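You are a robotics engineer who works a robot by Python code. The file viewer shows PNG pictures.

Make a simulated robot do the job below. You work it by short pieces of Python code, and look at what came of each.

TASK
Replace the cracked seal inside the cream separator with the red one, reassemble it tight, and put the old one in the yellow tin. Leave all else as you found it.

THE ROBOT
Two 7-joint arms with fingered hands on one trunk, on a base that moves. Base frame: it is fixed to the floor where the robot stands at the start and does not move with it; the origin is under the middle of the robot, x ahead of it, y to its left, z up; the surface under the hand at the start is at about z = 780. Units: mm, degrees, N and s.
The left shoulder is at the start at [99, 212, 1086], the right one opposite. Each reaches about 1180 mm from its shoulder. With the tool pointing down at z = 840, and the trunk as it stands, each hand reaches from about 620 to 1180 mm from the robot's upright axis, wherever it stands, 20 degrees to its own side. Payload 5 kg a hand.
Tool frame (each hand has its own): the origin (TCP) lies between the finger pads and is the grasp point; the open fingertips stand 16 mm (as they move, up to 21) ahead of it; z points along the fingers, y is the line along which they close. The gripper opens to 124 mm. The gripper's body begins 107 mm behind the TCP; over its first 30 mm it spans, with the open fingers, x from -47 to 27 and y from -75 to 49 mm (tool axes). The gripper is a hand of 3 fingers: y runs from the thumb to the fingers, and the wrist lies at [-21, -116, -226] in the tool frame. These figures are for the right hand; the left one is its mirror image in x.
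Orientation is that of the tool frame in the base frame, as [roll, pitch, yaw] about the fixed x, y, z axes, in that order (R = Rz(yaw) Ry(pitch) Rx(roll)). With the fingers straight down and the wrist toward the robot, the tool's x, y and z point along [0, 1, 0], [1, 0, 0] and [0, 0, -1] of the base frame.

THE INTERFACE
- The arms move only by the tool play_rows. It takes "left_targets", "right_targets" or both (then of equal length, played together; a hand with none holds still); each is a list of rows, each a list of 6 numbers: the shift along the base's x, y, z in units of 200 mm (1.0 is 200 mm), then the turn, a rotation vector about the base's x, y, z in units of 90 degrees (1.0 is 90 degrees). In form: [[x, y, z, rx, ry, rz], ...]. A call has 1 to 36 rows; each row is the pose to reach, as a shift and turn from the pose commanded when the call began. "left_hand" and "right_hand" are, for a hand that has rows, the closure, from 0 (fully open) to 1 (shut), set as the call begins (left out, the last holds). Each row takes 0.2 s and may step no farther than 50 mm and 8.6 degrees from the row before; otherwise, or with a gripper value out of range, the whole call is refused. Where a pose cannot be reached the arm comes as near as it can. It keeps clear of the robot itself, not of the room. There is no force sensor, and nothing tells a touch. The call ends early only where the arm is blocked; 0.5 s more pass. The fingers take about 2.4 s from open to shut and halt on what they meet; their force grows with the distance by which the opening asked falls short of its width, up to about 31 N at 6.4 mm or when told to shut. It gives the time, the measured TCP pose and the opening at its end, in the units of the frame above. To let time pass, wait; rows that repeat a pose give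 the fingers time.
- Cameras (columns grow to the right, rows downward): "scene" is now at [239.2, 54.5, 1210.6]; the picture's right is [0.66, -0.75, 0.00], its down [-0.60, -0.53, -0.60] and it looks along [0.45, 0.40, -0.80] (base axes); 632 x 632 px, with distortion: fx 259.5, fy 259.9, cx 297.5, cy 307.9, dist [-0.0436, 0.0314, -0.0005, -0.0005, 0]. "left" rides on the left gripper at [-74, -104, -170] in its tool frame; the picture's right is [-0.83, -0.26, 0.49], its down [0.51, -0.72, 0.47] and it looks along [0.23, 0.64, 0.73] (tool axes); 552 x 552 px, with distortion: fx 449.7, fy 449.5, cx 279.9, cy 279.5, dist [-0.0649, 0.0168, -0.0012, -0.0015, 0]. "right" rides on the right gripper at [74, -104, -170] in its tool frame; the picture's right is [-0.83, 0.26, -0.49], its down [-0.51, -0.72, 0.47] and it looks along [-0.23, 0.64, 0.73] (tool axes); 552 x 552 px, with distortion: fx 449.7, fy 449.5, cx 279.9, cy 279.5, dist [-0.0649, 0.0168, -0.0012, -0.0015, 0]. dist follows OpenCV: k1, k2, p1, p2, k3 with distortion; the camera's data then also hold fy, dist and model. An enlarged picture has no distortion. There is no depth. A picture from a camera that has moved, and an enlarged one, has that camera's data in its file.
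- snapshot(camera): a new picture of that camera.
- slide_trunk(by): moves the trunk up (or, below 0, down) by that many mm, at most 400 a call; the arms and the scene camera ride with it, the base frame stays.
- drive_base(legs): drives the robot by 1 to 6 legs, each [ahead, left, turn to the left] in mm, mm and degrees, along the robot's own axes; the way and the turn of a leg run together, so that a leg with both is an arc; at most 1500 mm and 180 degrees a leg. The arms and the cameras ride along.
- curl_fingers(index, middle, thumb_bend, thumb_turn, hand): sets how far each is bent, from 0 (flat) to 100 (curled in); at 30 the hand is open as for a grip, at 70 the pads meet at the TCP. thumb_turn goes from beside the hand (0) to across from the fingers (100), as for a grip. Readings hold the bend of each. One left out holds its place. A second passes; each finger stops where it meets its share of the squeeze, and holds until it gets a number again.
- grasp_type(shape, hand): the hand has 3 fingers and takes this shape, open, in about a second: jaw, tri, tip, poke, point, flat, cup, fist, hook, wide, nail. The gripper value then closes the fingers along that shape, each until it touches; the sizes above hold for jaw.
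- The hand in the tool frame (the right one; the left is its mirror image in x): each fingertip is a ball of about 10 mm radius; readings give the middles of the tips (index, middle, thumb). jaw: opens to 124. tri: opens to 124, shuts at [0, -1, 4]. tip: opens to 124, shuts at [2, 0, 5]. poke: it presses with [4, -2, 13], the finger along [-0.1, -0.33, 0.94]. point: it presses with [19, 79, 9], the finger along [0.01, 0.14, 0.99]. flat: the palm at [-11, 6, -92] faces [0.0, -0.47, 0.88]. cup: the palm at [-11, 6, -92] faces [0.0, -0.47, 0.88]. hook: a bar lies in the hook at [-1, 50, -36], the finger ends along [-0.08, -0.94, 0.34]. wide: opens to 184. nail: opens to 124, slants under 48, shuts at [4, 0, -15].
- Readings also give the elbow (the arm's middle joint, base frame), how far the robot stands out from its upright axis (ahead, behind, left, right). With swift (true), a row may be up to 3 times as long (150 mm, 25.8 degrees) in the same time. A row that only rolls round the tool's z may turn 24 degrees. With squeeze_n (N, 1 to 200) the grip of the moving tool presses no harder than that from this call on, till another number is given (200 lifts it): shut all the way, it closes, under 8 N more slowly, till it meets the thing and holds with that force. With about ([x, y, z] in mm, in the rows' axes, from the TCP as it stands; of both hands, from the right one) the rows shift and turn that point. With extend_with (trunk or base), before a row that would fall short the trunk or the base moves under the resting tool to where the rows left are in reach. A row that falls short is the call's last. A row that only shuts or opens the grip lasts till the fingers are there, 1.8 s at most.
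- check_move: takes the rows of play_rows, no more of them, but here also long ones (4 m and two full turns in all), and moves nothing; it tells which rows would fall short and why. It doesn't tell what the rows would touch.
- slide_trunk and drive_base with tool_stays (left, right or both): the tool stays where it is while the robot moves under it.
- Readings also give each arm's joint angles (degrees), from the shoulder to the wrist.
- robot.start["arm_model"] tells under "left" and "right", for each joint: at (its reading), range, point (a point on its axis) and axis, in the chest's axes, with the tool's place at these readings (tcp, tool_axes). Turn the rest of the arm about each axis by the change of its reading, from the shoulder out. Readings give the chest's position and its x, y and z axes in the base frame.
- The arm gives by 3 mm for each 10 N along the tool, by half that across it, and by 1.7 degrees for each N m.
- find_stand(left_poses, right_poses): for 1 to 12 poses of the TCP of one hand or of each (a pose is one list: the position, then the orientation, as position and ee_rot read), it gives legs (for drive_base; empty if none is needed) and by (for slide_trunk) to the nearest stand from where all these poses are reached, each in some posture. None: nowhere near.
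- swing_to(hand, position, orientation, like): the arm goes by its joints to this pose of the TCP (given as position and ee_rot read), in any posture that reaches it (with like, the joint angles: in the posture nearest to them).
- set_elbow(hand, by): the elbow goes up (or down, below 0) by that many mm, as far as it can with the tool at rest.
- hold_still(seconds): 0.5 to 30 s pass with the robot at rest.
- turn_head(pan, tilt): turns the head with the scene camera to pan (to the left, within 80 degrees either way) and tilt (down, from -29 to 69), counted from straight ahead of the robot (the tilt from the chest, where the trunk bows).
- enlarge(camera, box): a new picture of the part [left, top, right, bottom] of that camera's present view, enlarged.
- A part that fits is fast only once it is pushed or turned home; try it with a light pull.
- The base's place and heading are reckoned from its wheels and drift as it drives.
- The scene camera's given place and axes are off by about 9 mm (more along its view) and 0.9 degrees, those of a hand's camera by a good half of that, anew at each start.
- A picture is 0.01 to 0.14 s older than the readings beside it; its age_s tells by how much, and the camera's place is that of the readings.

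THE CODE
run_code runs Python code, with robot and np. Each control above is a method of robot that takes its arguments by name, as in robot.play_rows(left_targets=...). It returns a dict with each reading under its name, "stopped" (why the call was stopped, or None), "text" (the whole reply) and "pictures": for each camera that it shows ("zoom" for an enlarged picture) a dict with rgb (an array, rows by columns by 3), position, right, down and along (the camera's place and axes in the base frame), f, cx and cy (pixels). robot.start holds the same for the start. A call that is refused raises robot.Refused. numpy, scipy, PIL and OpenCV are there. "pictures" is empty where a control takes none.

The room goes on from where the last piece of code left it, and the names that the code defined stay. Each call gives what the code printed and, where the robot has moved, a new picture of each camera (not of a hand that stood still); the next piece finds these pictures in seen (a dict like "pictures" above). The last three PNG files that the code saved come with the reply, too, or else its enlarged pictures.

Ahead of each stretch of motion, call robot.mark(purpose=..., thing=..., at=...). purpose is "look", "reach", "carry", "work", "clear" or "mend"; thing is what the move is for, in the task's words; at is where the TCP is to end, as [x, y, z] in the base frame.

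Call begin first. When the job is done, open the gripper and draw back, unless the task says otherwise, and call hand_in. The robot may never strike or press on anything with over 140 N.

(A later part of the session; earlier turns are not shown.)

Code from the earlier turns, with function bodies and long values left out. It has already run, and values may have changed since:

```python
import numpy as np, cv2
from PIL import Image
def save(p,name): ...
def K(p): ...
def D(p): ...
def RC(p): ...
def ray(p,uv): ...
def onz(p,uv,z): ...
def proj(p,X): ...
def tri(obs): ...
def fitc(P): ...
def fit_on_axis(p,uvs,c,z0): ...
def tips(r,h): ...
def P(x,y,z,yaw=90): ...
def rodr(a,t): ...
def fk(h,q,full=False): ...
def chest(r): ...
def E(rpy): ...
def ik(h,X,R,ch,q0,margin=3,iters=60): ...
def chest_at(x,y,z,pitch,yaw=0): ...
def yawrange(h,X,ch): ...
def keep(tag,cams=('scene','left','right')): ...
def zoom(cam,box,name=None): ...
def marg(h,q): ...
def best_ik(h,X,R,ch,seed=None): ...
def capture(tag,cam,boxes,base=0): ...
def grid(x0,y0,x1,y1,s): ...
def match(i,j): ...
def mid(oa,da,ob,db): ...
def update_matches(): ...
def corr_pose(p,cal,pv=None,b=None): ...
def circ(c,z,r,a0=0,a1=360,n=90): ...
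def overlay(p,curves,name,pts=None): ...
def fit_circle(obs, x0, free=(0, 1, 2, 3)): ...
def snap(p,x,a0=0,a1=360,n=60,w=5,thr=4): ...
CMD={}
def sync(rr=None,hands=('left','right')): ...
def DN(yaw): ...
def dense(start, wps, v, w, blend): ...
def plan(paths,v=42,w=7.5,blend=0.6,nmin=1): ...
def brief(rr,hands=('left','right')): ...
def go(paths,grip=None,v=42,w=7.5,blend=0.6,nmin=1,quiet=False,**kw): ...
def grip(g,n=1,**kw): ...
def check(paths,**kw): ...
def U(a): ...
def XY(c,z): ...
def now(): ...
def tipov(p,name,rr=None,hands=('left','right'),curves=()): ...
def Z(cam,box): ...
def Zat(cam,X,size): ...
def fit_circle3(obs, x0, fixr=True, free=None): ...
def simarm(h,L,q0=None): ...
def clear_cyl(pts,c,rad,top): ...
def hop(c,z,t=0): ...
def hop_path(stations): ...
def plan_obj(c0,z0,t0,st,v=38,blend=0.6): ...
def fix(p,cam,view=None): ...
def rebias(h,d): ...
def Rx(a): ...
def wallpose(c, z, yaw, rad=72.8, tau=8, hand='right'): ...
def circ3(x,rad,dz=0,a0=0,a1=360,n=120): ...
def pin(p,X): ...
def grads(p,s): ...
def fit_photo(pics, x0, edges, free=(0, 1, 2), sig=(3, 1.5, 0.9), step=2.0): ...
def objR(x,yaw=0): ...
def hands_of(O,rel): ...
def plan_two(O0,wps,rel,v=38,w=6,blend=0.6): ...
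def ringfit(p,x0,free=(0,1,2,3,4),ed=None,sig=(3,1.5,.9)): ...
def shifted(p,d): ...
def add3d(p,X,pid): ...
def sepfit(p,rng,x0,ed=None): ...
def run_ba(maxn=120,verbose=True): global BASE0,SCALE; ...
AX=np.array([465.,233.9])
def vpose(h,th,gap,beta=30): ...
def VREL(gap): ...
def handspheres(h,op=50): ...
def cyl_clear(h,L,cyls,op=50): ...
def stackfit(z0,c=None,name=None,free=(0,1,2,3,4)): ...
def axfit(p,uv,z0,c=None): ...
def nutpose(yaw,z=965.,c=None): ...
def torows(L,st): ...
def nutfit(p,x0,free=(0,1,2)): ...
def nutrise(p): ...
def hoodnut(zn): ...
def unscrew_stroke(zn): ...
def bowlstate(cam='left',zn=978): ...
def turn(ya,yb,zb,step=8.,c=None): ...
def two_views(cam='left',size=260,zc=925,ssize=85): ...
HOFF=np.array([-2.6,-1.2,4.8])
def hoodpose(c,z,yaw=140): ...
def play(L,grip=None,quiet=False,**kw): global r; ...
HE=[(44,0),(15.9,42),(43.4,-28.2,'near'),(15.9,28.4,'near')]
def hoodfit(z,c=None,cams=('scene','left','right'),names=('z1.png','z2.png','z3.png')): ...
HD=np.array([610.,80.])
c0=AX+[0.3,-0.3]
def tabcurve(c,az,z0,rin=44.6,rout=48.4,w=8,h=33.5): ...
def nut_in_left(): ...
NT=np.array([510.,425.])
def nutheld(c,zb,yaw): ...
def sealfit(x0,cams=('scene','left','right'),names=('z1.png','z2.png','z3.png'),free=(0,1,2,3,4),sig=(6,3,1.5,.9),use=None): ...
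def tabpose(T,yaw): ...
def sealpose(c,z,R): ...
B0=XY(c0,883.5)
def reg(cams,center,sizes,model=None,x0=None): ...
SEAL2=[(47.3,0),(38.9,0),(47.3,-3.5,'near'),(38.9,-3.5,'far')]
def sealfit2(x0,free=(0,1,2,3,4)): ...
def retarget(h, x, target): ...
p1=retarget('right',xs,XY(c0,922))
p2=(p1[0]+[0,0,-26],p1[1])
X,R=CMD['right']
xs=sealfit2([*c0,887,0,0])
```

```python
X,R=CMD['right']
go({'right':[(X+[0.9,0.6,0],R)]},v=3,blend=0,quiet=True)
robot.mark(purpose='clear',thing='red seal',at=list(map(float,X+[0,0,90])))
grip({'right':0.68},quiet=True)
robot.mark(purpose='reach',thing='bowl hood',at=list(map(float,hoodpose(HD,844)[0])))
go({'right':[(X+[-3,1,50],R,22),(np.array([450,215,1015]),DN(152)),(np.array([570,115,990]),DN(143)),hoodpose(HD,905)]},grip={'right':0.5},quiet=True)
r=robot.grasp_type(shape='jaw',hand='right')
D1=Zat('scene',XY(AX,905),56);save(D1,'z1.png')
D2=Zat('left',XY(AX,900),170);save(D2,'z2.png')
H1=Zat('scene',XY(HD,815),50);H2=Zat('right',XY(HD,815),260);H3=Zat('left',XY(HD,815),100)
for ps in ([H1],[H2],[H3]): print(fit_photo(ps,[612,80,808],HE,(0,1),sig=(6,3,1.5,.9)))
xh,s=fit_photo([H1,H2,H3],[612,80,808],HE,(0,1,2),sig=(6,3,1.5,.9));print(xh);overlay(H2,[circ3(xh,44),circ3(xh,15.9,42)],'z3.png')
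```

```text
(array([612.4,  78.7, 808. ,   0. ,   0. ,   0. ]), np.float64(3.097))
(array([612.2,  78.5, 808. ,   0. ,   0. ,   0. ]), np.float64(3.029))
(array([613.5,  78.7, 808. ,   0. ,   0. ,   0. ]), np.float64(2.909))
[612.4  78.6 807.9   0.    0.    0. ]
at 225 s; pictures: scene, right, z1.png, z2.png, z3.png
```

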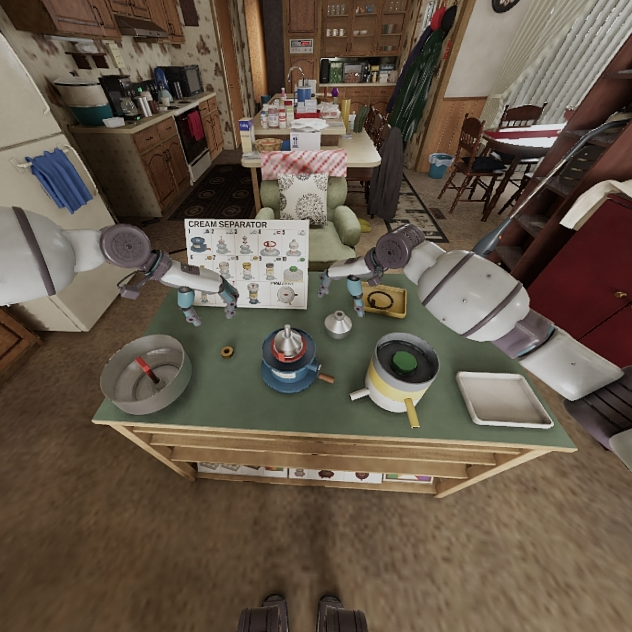

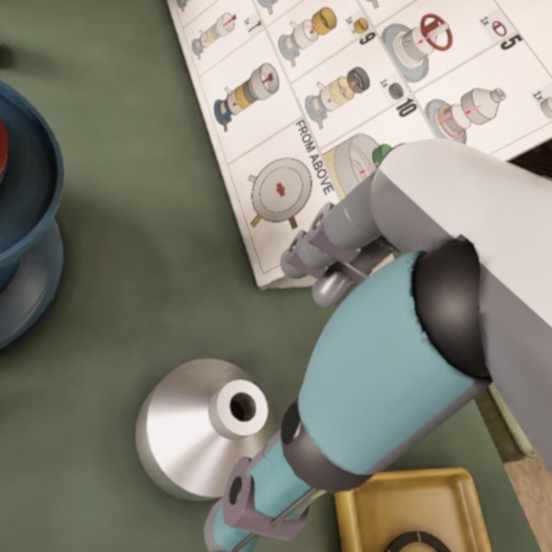

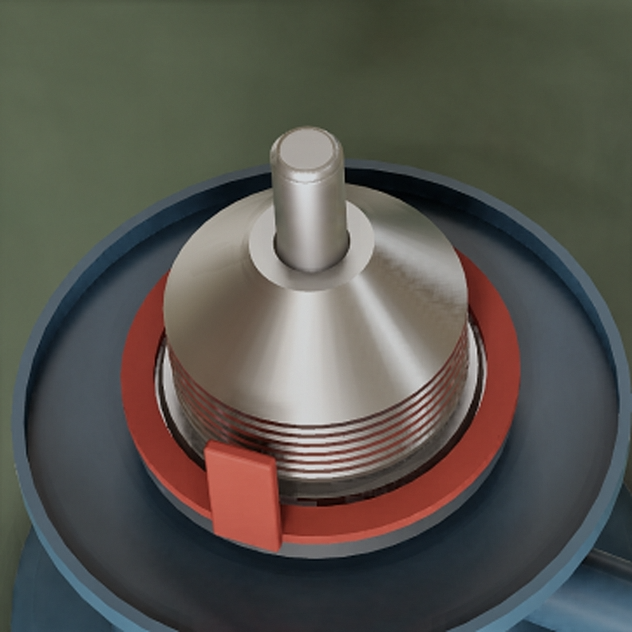

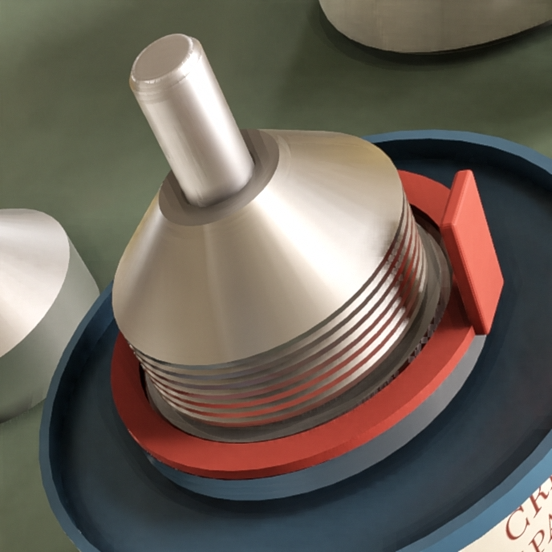

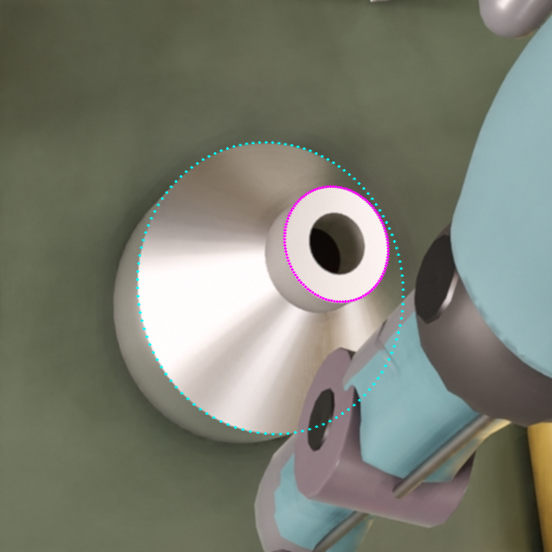

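```python
x,s=fit_photo([D1,D2],[*c0,887,0,0],SEAL2,(0,1,2,3,4),sig=(2,1));print('seal',x,s)
for p in (D1,D2): print('stud',fit_photo([p],[*c0,964.8],[(5.6,0),(14.1,-31.5),(35.3,-52.6)],(0,1),sig=(3,1.5,.9))[0], fit_photo([p],[*c0,964.8],[(5.6,0)],(0,1),sig=(1.5,.9))[0])
HD2=np.array([612.4,78.6])
go({'right':[hoodpose(HD2,880),hoodpose(HD2,844.2)+(12,)]},grip={'right':0.5},v=14)
grip({'right':1},squeeze_n=20);print(r['right_fingertips'])
robot.mark(purpose='carry',thing='bowl hood',at=list(map(float,hoodpose(AX,952)[0])))
Pp={'right':[hoodpose(HD2,930)+(28,),hoodpose([570,125],1040),hoodpose(c0,1062),hoodpose(c0,1000)+(18,)]}
L=plan(Pp,v=36);print([np.round(X+R@HOFF-XY(c0,64.6)).astype(int).tolist() for X,R in L['right'][-10:]])
play(L);print(r['right_fingertips'])
def hoodfit2(x0):
    ps=reg(('scene','left','right'),XY(c0,(x0[2]+900)/2),{'scene':90,'left':240,'right':330},model=[(47.3,3.4),(46.5,-6.9,'near'),(73.9,-8.5),(70.6,-8.5)])
    x,s=fit_photo(ps,x0,HE+[(8.2,42)],(0,1,2,3,4),sig=(5,3,1.5,.9));n=objR(x)[:,2]
    print('hood',x,s,'bottom off',(x[:3]-28.2*n)[:2]-c0,'neck off',(x[:3]+35*n)[:2]-c0)
    for p,nm in zip(ps,('z1.png','z2.png','z3.png')): overlay(p,[circ3(x,44),circ3(x,15.9,42),circ3(x,43.4,-28.2),circ3([*B0,0,0],47.3,3.4)],nm)
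    return x
xh=hoodfit2([*c0,963.5,0,0])
```

```text
seal [464.8 233.3 887.6  -0.1  -1.    0. ] 3.803
stud [464.8 233.6 964.8   0.    0.    0. ] [465.2 233.5 964.8   0.    0.    0. ]
stud [465.8 233.9 964.8   0.    0.    0. ] [465.3 234.4 964.8   0.    0.    0. ]
right [609.8  82.5 849.9] [179.8  -0.3 139.8] err [-1.4  1.3  0.9] [ 0.3  0.1 -0.2] open 62.9 q [ 67  39 -52  94  63 -61 -10] elb [ 200 -290 1036]
right [609.6  82.4 849.9] [179.8  -0.3 139.8] err [-1.6  1.2  0.9] [ 0.3  0.1 -0.2] open 21.3 q [ 67  39 -52  94  63 -61 -10] elb [ 200 -290 1036]
[[8.8, 17.3, 5.0], [-15.8, 21.3, 4.9], [0.2, -23.0, 3.2]]
[[109, -114, 959], [90, -94, 977], [66, -69, 983], [41, -43, 989], [17, -18, 993], [3, -3, 988], [0, 0, 973], [0, 0, 955], [0, 0, 940], [0, 0, 935]]
right [ 464.4  236.7 1007.2] [179.8  -0.3 139.8] err [0.3 0.5 2.4] [ 0.3  0.1 -0.2] open 20.2 q [ 75  33 -56 120  54 -80  21] elb [ 252 -247 1065]
[[9.5, 14.4, 3.8], [-15.8, 21.3, 4.9], [0.5, -21.9, 3.3]]
scene reg [0.  0.1 0. ] 3.06
left reg [0.7 0.3 0. ] 3.008
right reg [ 0.3 -0.4  0. ] 2.934
hood [467.9 231.8 964.2   3.3  -1.8   0. ] 8.457 bottom off [ 1.  -0.9] neck off [ 4.6 -2.9]
at 233 s; pictures: scene, right, z1.png, z2.png, z3.png
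```

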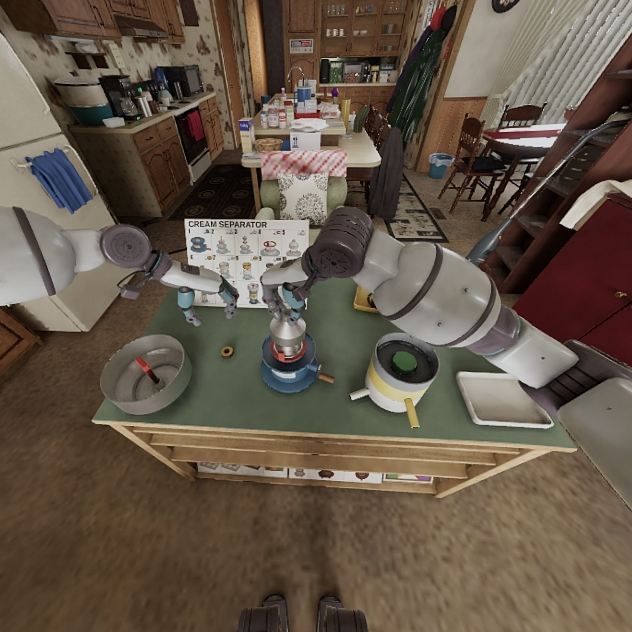

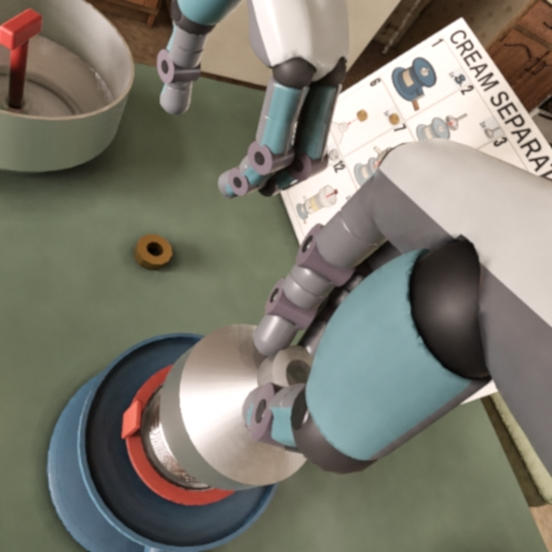

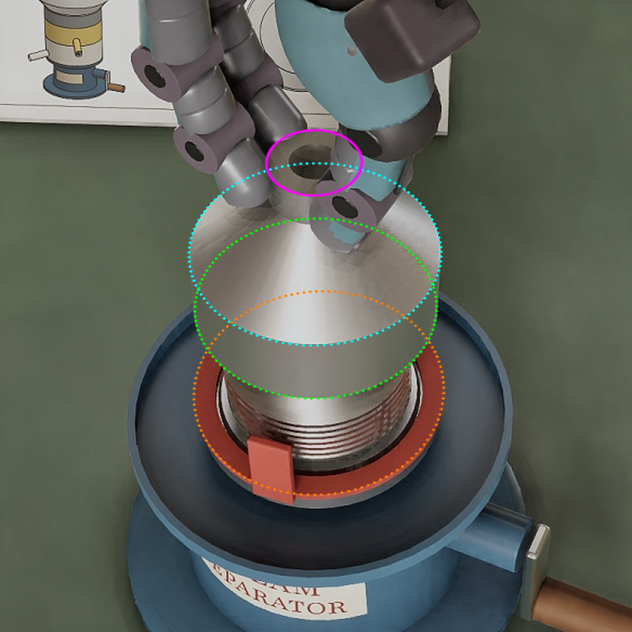

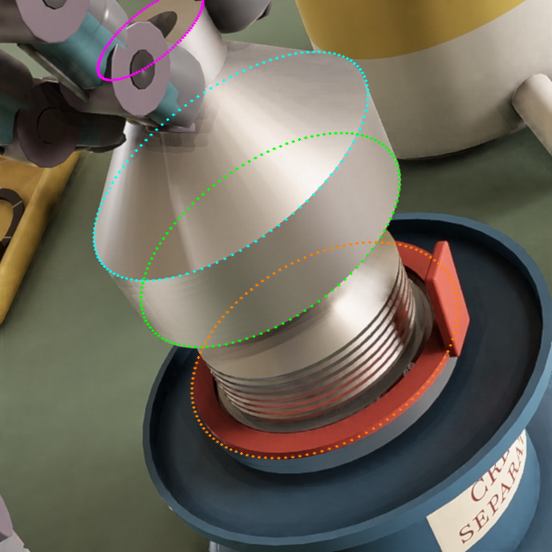

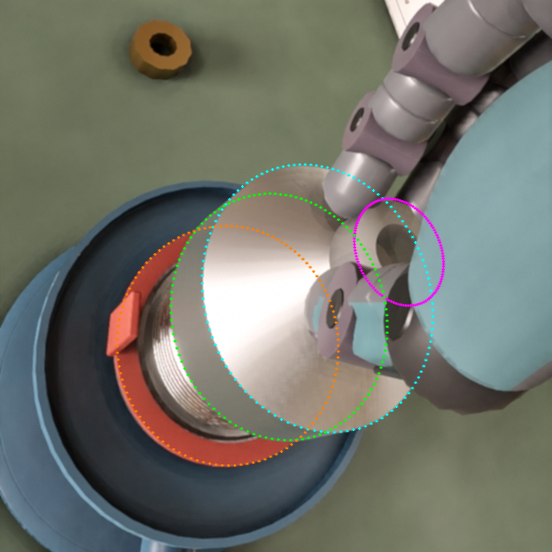

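```python
p1=retarget('right',xh,XY(c0+[0.3,0],960));p2=(p1[0]+[0,0,-11],p1[1])
go({'right':[p1,p2]},v=6,w=2.5)
xh=hoodfit2([*c0,949,0,0])
```

```text
right [460.1 240.1 989.9] [179.1   3.5 139.7] err [0.7 0.8 0.8] [ 0.2  0.  -0.3] open 20.2 q [ 74  32 -58 122  48 -79  22] elb [ 252 -247 1054]
scene reg [0.1 0.2 0. ] 3.151
left reg [0.7 0.4 0. ] 2.909
right reg [-0.6 -0.5  0. ] 3.057
hood [465.8 233.5 947.8  -0.   -0.1   0. ] 9.521 bottom off [0.5 0. ] neck off [ 0.5 -0.1]
at 234 s; pictures: scene, right, z1.png, z2.png, z3.png
```

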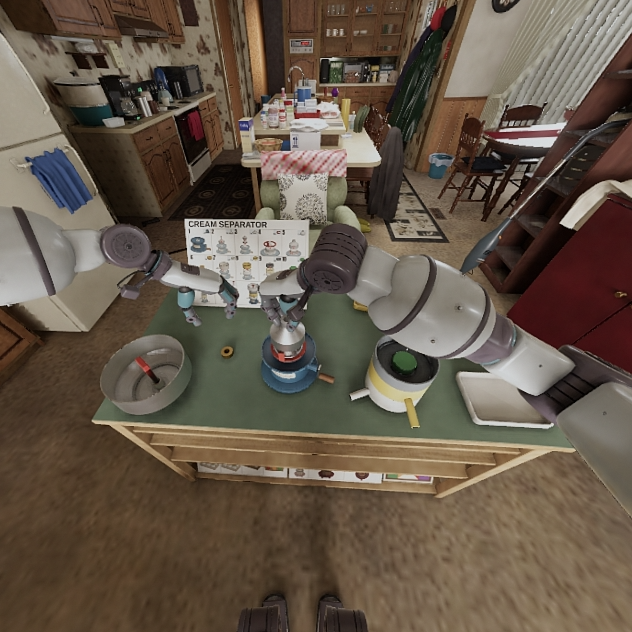

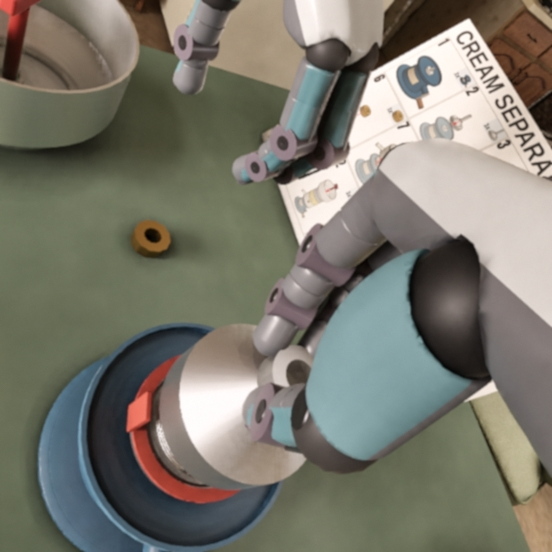

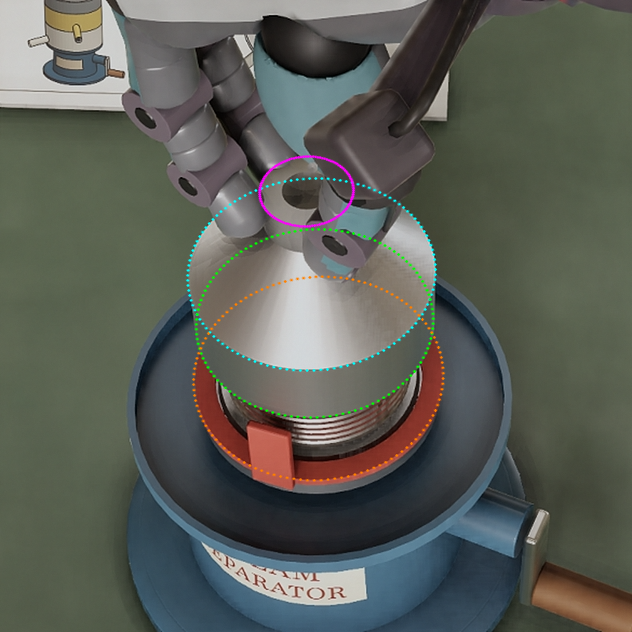

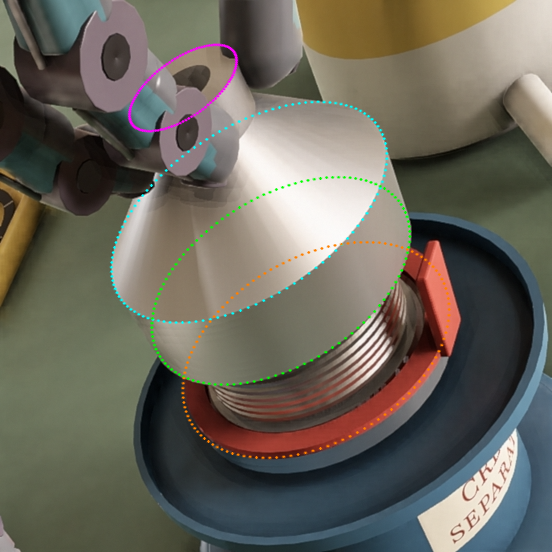

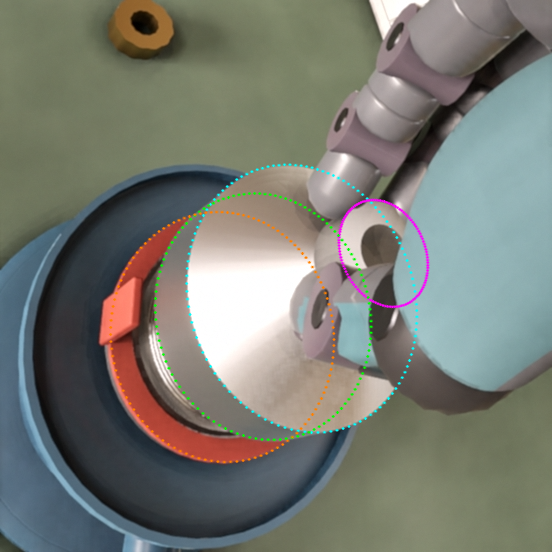

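```python
X,R=CMD['right']
go({'right':[(X+[0,0,-16],R)]},v=5)
x1=hoodfit2([*c0,932,0,0])
if abs(x1[2]-931.8)<2.5:
    go({'right':[(X+[0,0,-34.5],R)]},v=6)
    xh=hoodfit2([*c0,916,0,0])
```

```text
right [459.5 239.6 974.2] [179.1   3.5 139.7] err [0.1 0.3 1.1] [ 0.2  0.  -0.3] open 20.6 q [ 72  33 -58 121  47 -78  22] elb [ 244 -245 1047]
scene reg [0.3 0.2 0. ] 3.073
left reg [0.8 0.2 0. ] 2.9
right reg [-0.3 -0.   0. ] 3.132
hood [466.3 233.1 931.5  -0.5  -0.3   0. ] 9.855 bottom off [ 1.3 -0.3] neck off [ 0.7 -0.7]
right [459.7 239.1 958. ] [179.    3.5 139.7] err [ 0.3 -0.2  3.4] [ 0.3 -0.  -0.3] open 20.7 q [ 71  33 -59 121  46 -77  21] elb [ 238 -246 1040]
scene reg [0.2 0.2 0. ] 3.269
left reg [0.7 0.4 0. ] 3.072
right reg [-1.1  0.4  0. ] 3.073
hood [465.7 233.3 915.7  -0.2   0.2   0. ] 9.156 bottom off [ 0.5 -0.4] neck off [ 0.3 -0.2]
at 237 s; pictures: scene, right, z1.png, z2.png, z3.png
```

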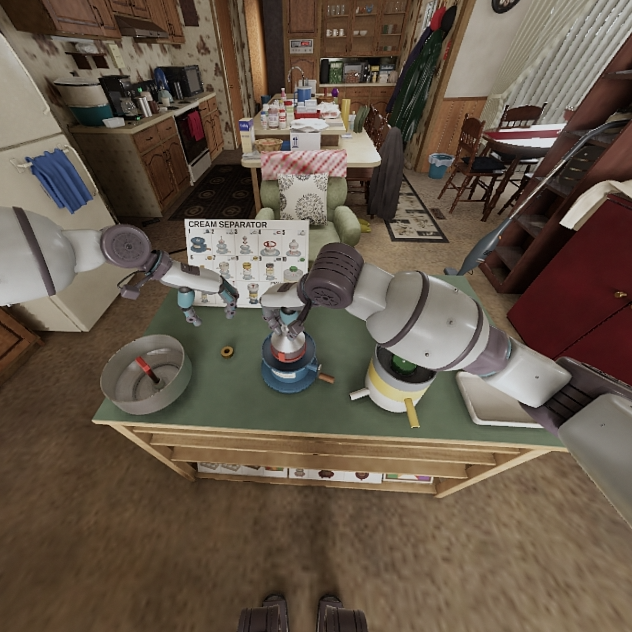

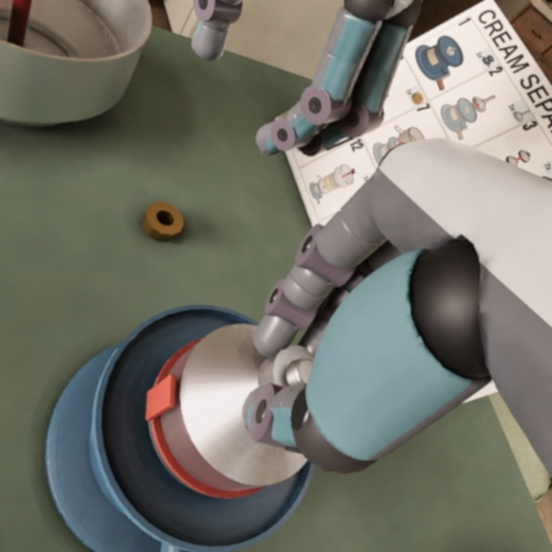

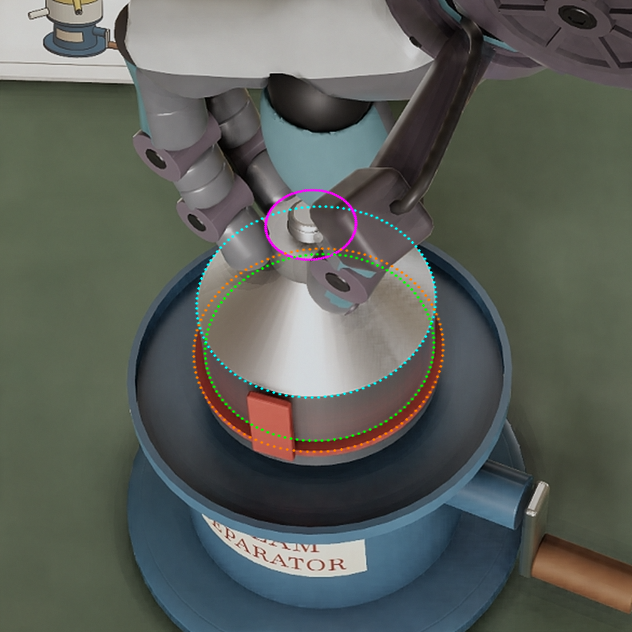

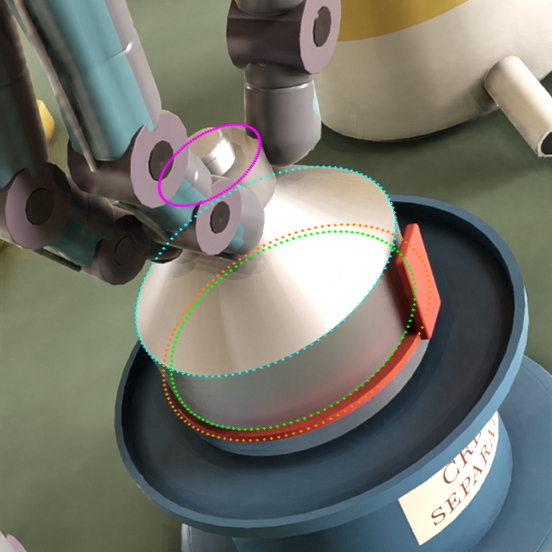

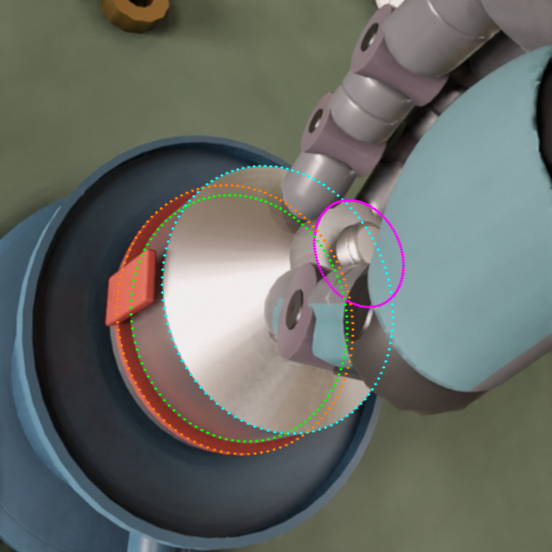

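```python
ps=[Zat('scene',XY(NT,790),44),Zat('left',XY(NT,790),100),Zat('right',XY(NT,790),90)]
NE=[(18,0),(8.8,0),(17.9,-14.4,'near')]
for p in ps: print(fit_photo([p],[512,425,794],NE,(0,1),sig=(10,6,3,1.5)))
xn,s=fit_photo(ps,[512,425,794],NE,(0,1,2),sig=(10,6,3,1.5));print(xn,s)
overlay(ps[0],[circ3(xn,18)],'z1.png')
X,R=CMD['right']
robot.mark(purpose='clear',thing='bowl hood',at=[500,20,975])
go({'right':[(X+[0,0,2.5],R)]},v=3,blend=0,quiet=True)
grip({'right':0.55},quiet=True)
NT2=xn[:2]
NUTOFF=np.array([3.0,-1.5,4.5])
robot.mark(purpose='reach',thing='brass nut',at=list(map(float,nutpose(60,789.5,NT2)[0])))
go({'right':[(X+[0,0,50],R,25),(np.array([485,120,1010]),DN(152)),(np.array([500,20,975]),DN(165))],'left':[nutpose(50,870,NT2),nutpose(60,815,NT2)+(25,)]},grip={'left':0.52})
ps=[Zat('scene',XY(NT2,790),60),Zat('left',XY(NT2,794),130)]
for p in ps: print(fit_photo([p],[*NT2,794],NE,(0,1),sig=(6,3,1.5)))
tipov(ps[1],'z2.png',hands=['left'],curves=[circ(NT2,794,18)])
```

```text
(array([512.7, 427.5, 794. ,   0. ,   0. ,   0. ]), np.float64(2.872))
(array([513.3, 427.5, 794. ,   0. ,   0. ,   0. ]), np.float64(2.631))
(array([511.2, 427.7, 794. ,   0. ,   0. ,   0. ]), np.float64(2.284))
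[513.3 427.5 793.5   0.    0.    0. ] 6.151
right [500.7  22.1 976.7] [179.8   0.1 165.3] err [0.7 2.1 1.7] [ 0.2 -0.1  0.3] open 55.3 q [ 70  52 -47 108  88 -72 -31] elb [ 162 -371 1105]
left [516.  425.2 817.9] [179.8   0.   60.3] err [ 2.9  1.1 -1.6] [-0.1 -0.2  0.3] open 59.4 q [ 107   59 -117  111   45  -32   48] elb [ 179  803 1259]
(array([512.6, 427.5, 794. ,   0. ,   0. ,   0. ]), np.float64(2.882))
(array([511. , 426.7, 794. ,   0. ,   0. ,   0. ]), np.float64(2.684))
at 241 s; pictures: scene, right, left, z1.png, z2.png
```

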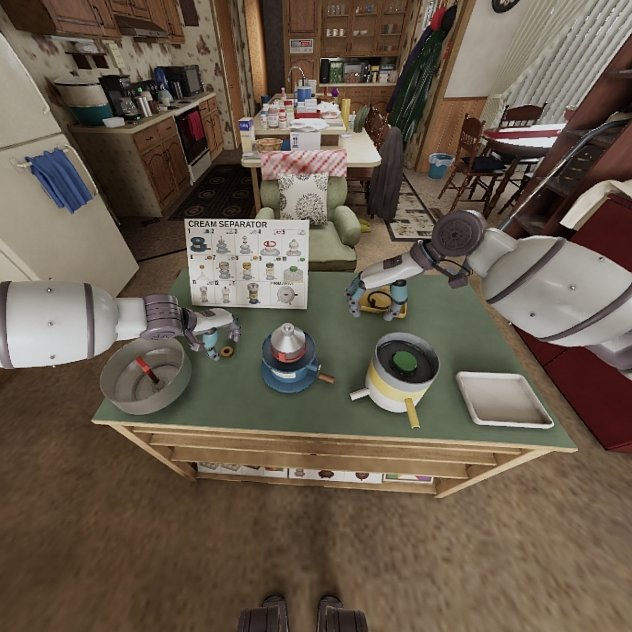

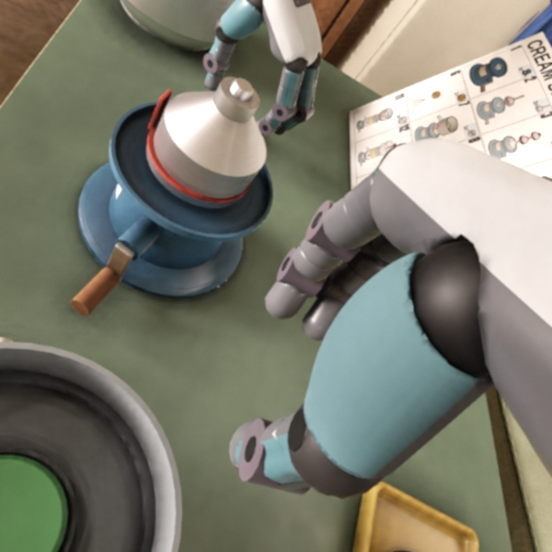

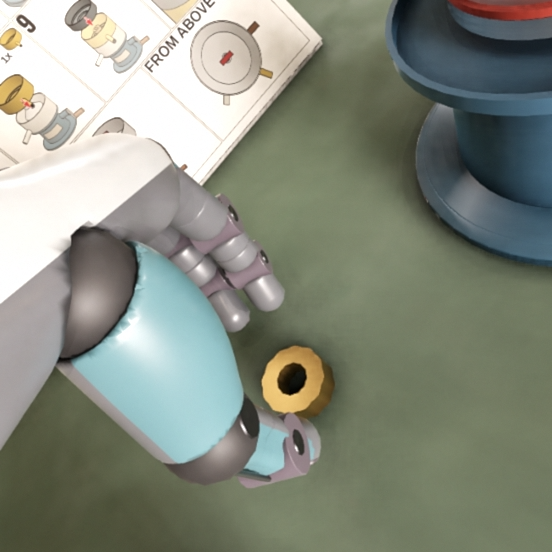

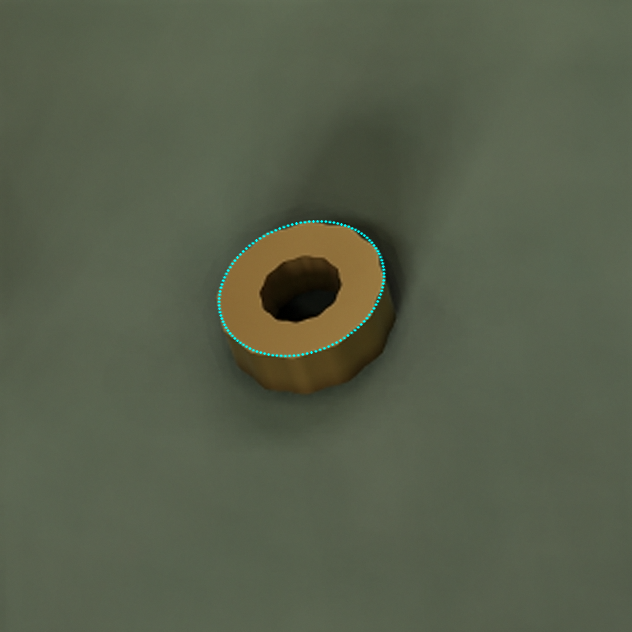

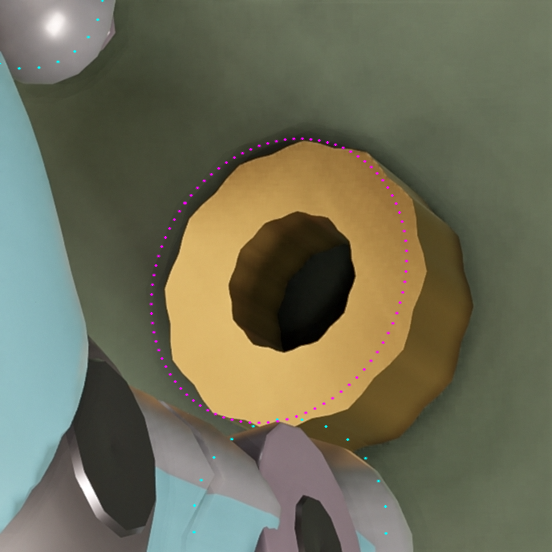

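```python
rebias('left',[2.3,0.8,-0.7])
NT2=np.array([512.,427.2])
go({'left':[nutpose(60,789.3,NT2)]},v=9)
grip({'left':1},squeeze_n=20);print(r['left_fingertips'])
def nut_in_left(cams=('left','scene'),zt=1.):
    R=E(r['left_ee_rot']);X=np.array(r['left_position']);c=X+R@np.array([3,-2,zt])
    ps=[Zat(k,c,{'left':110,'scene':44,'right':100}[k]) for k in cams];best=None
    for dz in(0,3,-3):
        x,s=fit_photo(ps,[*(c+[0,0,dz]),0,0],NE,(0,1,2,3,4),sig=(8,5,3,1.5))
        if best is None or s>best[1]:best=(x,s)
    x,s=best;print('nut',x,s,'in tool',R.T@(x[:3]-X),(R.T@objR(x)[:,2]*57.3)[:2])
    for p,n in zip(ps,('z1.png','z2.png','z3.png')): overlay(p,[circ3(x,18),circ3(x,8.8),circ3(x,18,-14.4)],n)
    return x
nut_in_left()
robot.mark(purpose='carry',thing='brass nut',at=list(map(float,nutpose(140,975)[0])))
go({'left':[nutpose(60,820,NT2)]},v=12)
nut_in_left()
```

```text
left [512.2 421.8 795.3] [179.8   0.   60.3] err [ 0.4 -2.1  1.5] [-0.1 -0.2  0.3] open 59.8 q [ 104   58 -116  110   42  -31   50] elb [ 182  799 1240]
left [510.7 422.4 795.9] [179.9   0.   60.3] err [-1.1 -1.5  2.1] [-0.  -0.1  0.3] open 49.7 q [ 104   58 -116  110   42  -31   50] elb [ 180  800 1243]
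[[-8.3, 33.3, 4.9], [14.9, 31.5, 5.3], [0.1, -37.7, 2.2]]
nut [514.2 428.4 791.3  -0.5   0.2   0. ] 5.334 in tool [6.9 0.1 4.6] [-0.1 -0.5]
left [510.6 423.3 824.4] [179.9   0.   60.3] err [-1.2 -0.6 -0.1] [-0.  -0.1  0.3] open 13.7 q [ 107   60 -117  112   45  -33   48] elb [ 175  806 1260]
nut [511.7 427.1 816.6   2.9   6.4   0. ] 1.723 in tool [ 3.8 -0.9  7.8] [ 7.  -0.5]
at 245 s; pictures: scene, left, z1.png, z2.png
```

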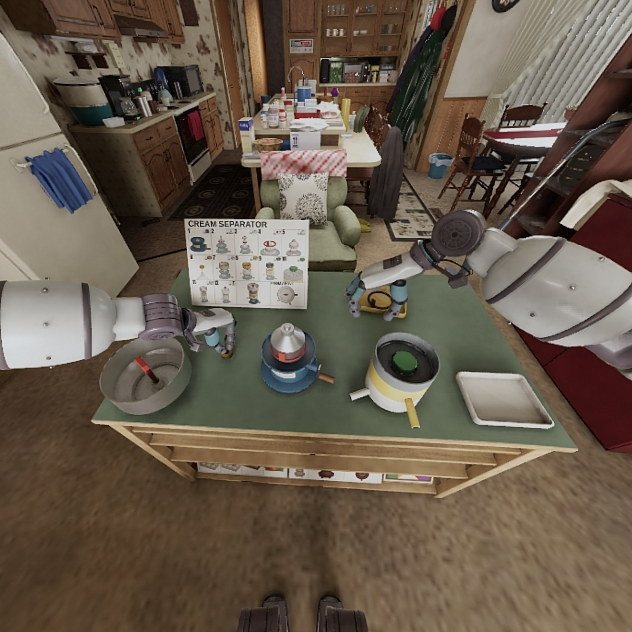

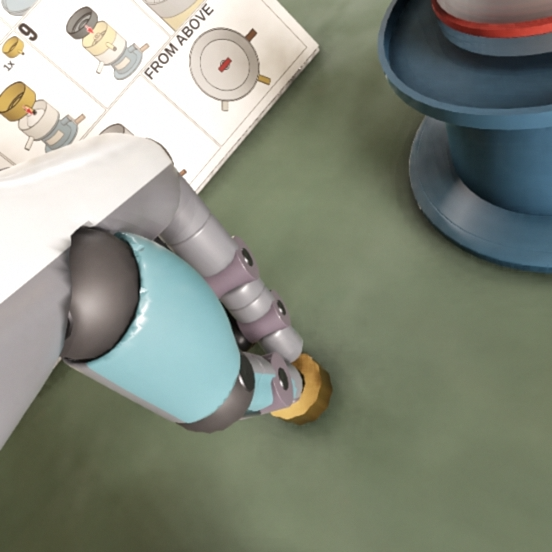

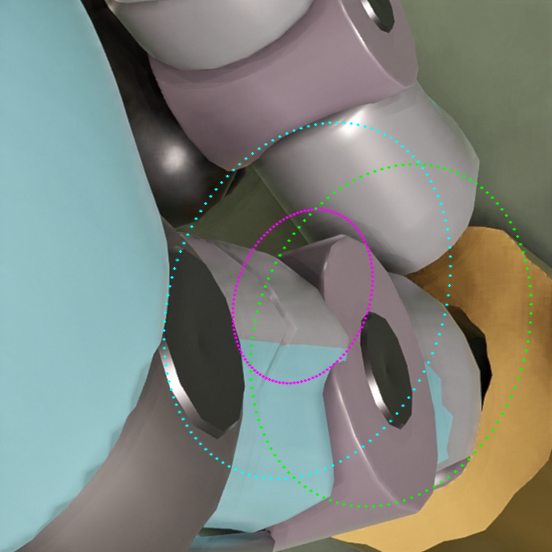

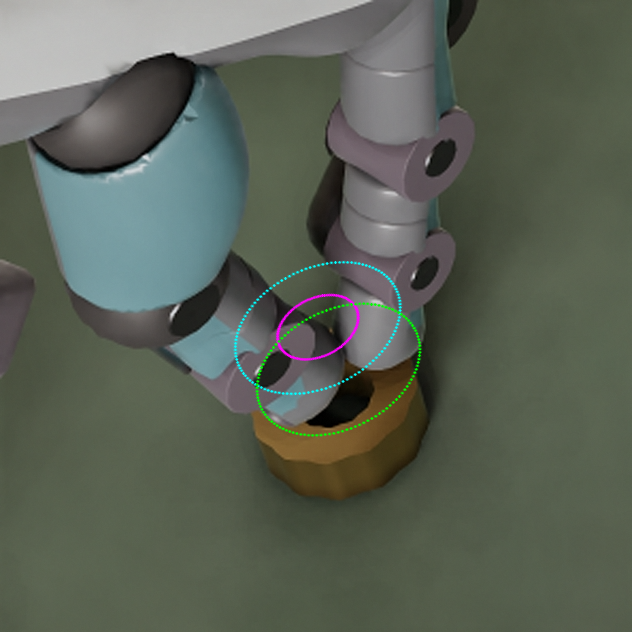

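```python
robot.mark(purpose='mend',thing='brass nut',at=list(map(float,nutpose(60,793.2,NT2)[0])))
grip({'left':0.57},quiet=True)
ps=[Zat('scene',XY(NT2,790),44),Zat('left',XY(NT2,794),130)]
fs_=[fit_photo([p],[*NT2,794],NE,(0,1),sig=(8,5,3,1.5)) for p in ps];print(fs_)
NT2=np.mean([f[0][:2] for f in fs_],0)+[0.4,0.4]
go({'left':[nutpose(60,793.0,NT2)]},v=9)
grip({'left':1},squeeze_n=20);print(r['left_fingertips'])
nut_in_left(zt=4)
```

```text
[(array([510.1, 428.1, 794. ,   0. ,   0. ,   0. ]), np.float64(2.774)), (array([509.7, 428. , 794. ,   0. ,   0. ,   0. ]), np.float64(2.683))]
left [508.6 424.9 798.5] [179.9   0.   60.3] err [-1.5 -0.2  1. ] [-0.  -0.1  0.3] open 50.8 q [ 104   59 -116  110   42  -32   50] elb [ 180  806 1242]
left [508.6 424.9 798.6] [179.9   0.   60.3] err [-1.5 -0.2  1.1] [-0.  -0.1  0.3] open 27.9 q [ 104   59 -116  110   42  -32   50] elb [ 181  803 1244]
[[-9.1, 20.5, 4.1], [16.6, 24.0, 5.6], [-0.7, -25.1, 3.2]]
nut [511.4 428.  794.6   1.5   0.7   0. ] 3.335 in tool [4.1 0.9 4. ] [1.4 1. ]
at 249 s; pictures: scene, left, z1.png, z2.png
```

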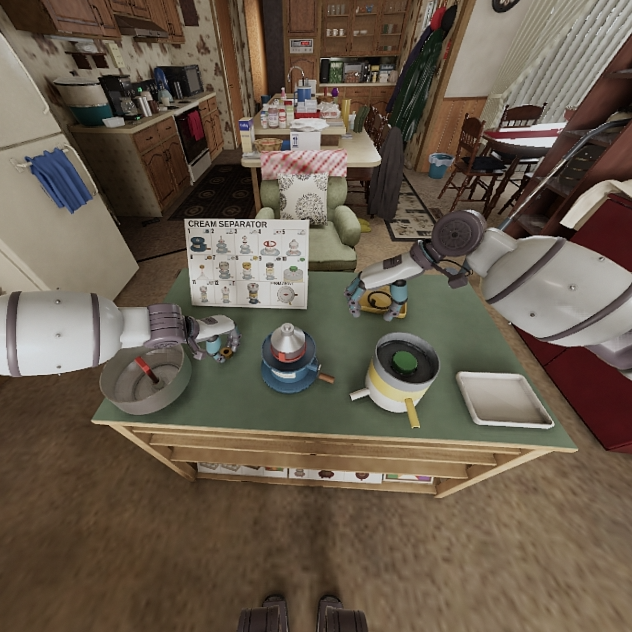

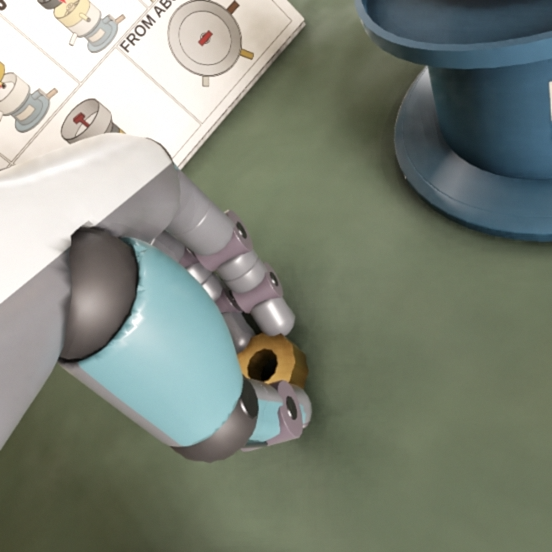

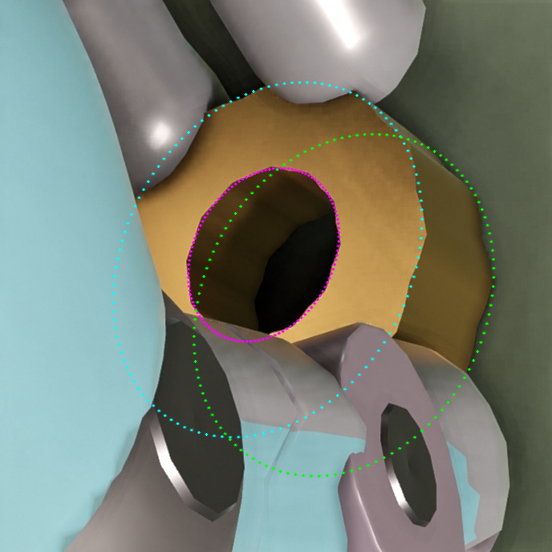

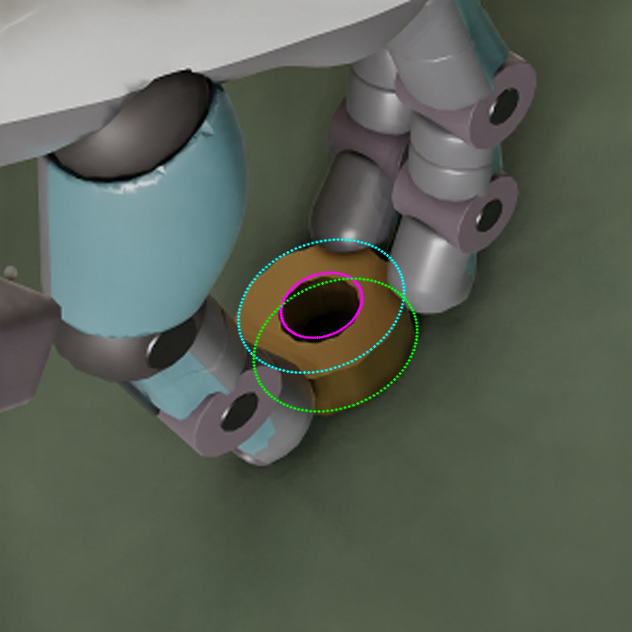

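```python
NP0=Z('left',[220,300,340,420])
robot.mark(purpose='carry',thing='brass nut',at=list(map(float,nutpose(140,980)[0])))
go({'left':[nutpose(60,815,NT2)]},v=8);print(r['left_fingertips'])
nut_in_left(zt=4)
NP1=Z('left',[220,300,340,420]);Image.fromarray(np.hstack([NP0['rgb'],NP1['rgb']])).save('z3.png')
```

```text
left [509.1 422.9 819.1] [179.9   0.   60.3] err [-1.  -2.2 -0.4] [-0.  -0.1  0.3] open 26.2 q [ 106   60 -116  112   44  -33   48] elb [ 176  805 1254]
[[-9.0, 19.6, 4.5], [16.6, 24.0, 5.6], [-0.1, -24.3, 3.1]]
nut [510.5 427.1 819.    2.6   1.1   0. ] 2.668 in tool [ 4.4 -0.9  0.1] [2.2 1.8]
at 251 s; pictures: scene, left, z1.png, z2.png, z3.png
```

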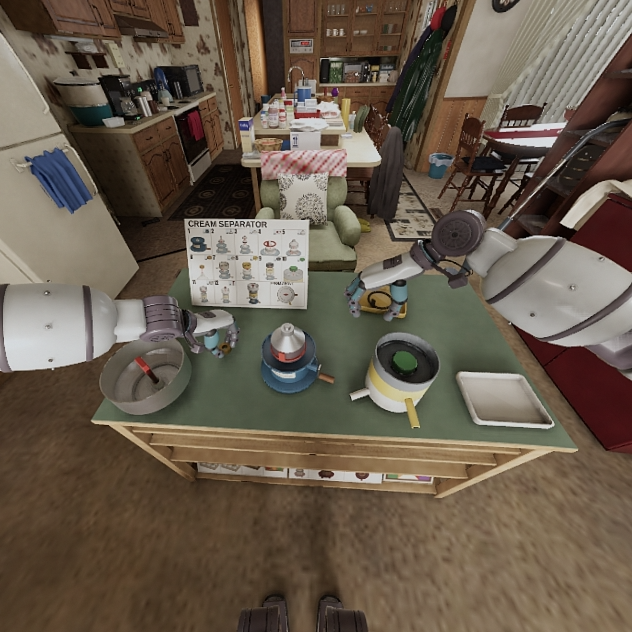

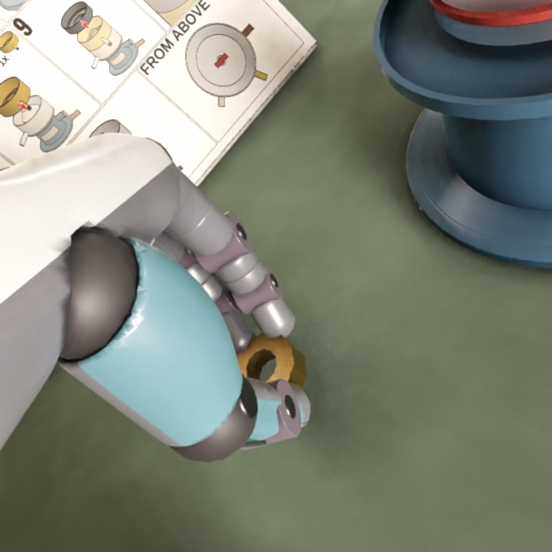

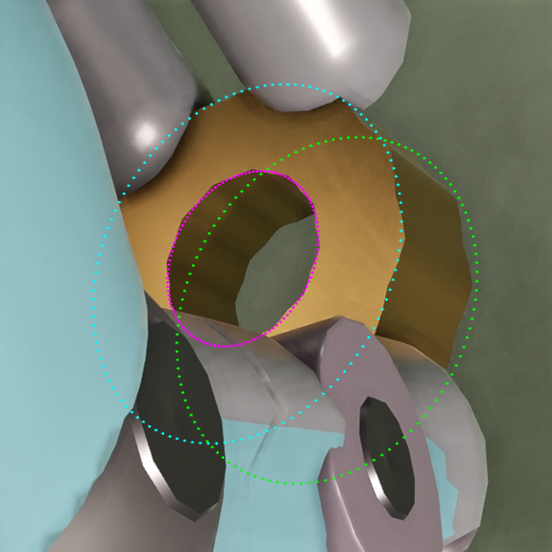

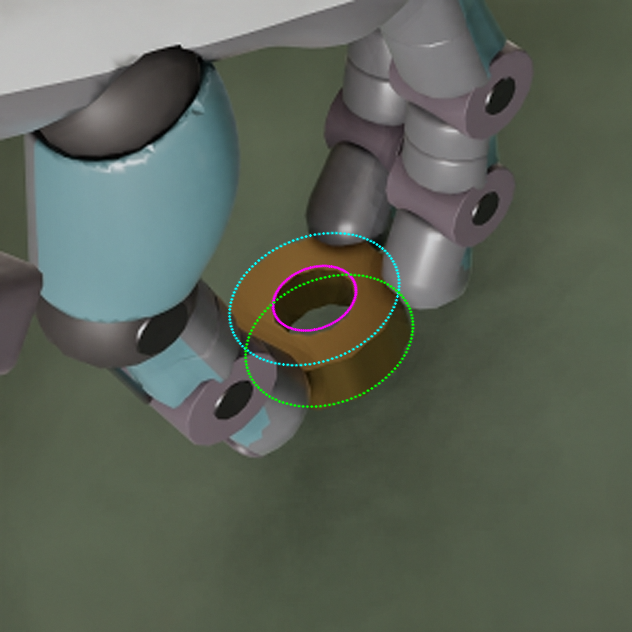

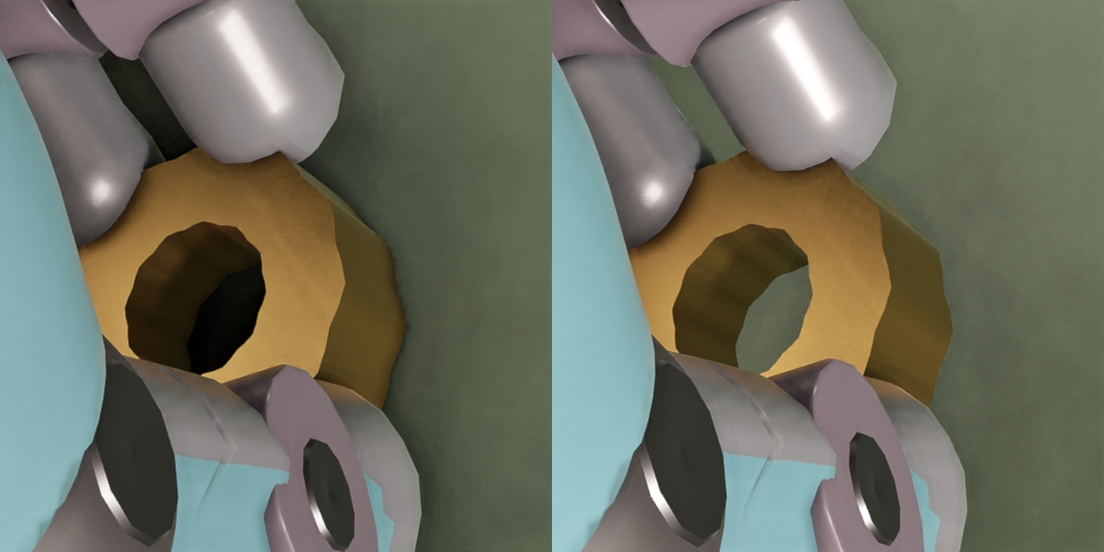

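```python
NUTOFF=np.array([4.2,-0.3,4.5])
Pn={'left':[nutpose(75,930,[505,405])+(26,),nutpose(110,1005,[480,320]),nutpose(138,1003,c0+[2,12]),nutpose(140,987,c0)+(12,)]}
L=plan(Pn,v=30,w=7);print([np.round(X+R@NUTOFF-XY(c0,14)).astype(int).tolist() for X,R in L['left'][-9:]])
rr=check(Pn,v=30,w=7)
def nutfit2(z0):
    ps=reg(('scene','left','right'),XY(c0,935),{'scene':90,'left':300,'right':200},model=[(44,32.3),(73.9,-8.5),(70.6,-8.5),(43.4,4,'near')])
    qs=[]
    for p,k in zip(ps,(44,110,90)):
        q=Zat(p['cam'],XY(c0,z0-10),k);q0=fix(p,p['cam']);qs.append(shifted(q,p['position']-q0['position']))
    best=None
    for dz in (0,2.5,-2.5):
        x,s=fit_photo(qs,[*c0,z0+dz,0,0],NE,(0,1,2,3,4),sig=(8,5,3,1.5))
        if best is None or s>best[1]:best=(x,s)
    x,s=best;print('nut',x,s,'bottom off',(x[:3]-14.4*objR(x)[:,2])[:2]-c0)
    for p,n in zip(qs,('z1.png','z2.png','z3.png')): overlay(p,[circ3(x,18),circ3(x,8.8),circ3(x,18,-14.4),circ(c0,957.8,15.9)],n)
    return x
if 'every row' in rr['text']:
    play(L);print(r['left_fingertips']);xn=nutfit2(987.5)
```

```text
[[22, 111, 970], [17, 93, 983], [13, 75, 990], [10, 57, 990], [6, 38, 990], [3, 20, 988], [1, 8, 983], [0, 2, 976], [0, 0, 973]]
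17 rows: every row is in reach
left fingertips at the last pose, as now bent (base frame): [[488.0, 240.0, 987.0], [470.0, 259.0, 986.0], [453.0, 212.0, 988.0]]
left [468.3 230.7 992.1] [179.8   0.1 140.2] err [-0.4 -0.4  0.6] [ 0.1 -0.2  0.2] open 26.2 q [ 120   24 -109  118   67 -102  143] elb [ 354  574 1351]
[[-9.0, 19.6, 4.5], [16.6, 24.0, 5.6], [-0.1, -24.3, 3.1]]
scene reg [0.1 0.1 0. ] 3.483
left reg [1.9 0.2 0. ] 3.436
right reg [ 0.4 -0.3  0. ] 2.277
nut [461.7 234.  987.7   0.9   4.3   0. ] 3.533 bottom off [-3.8 -0.7]
at 255 s; pictures: scene, left, z1.png, z2.png, z3.png
```

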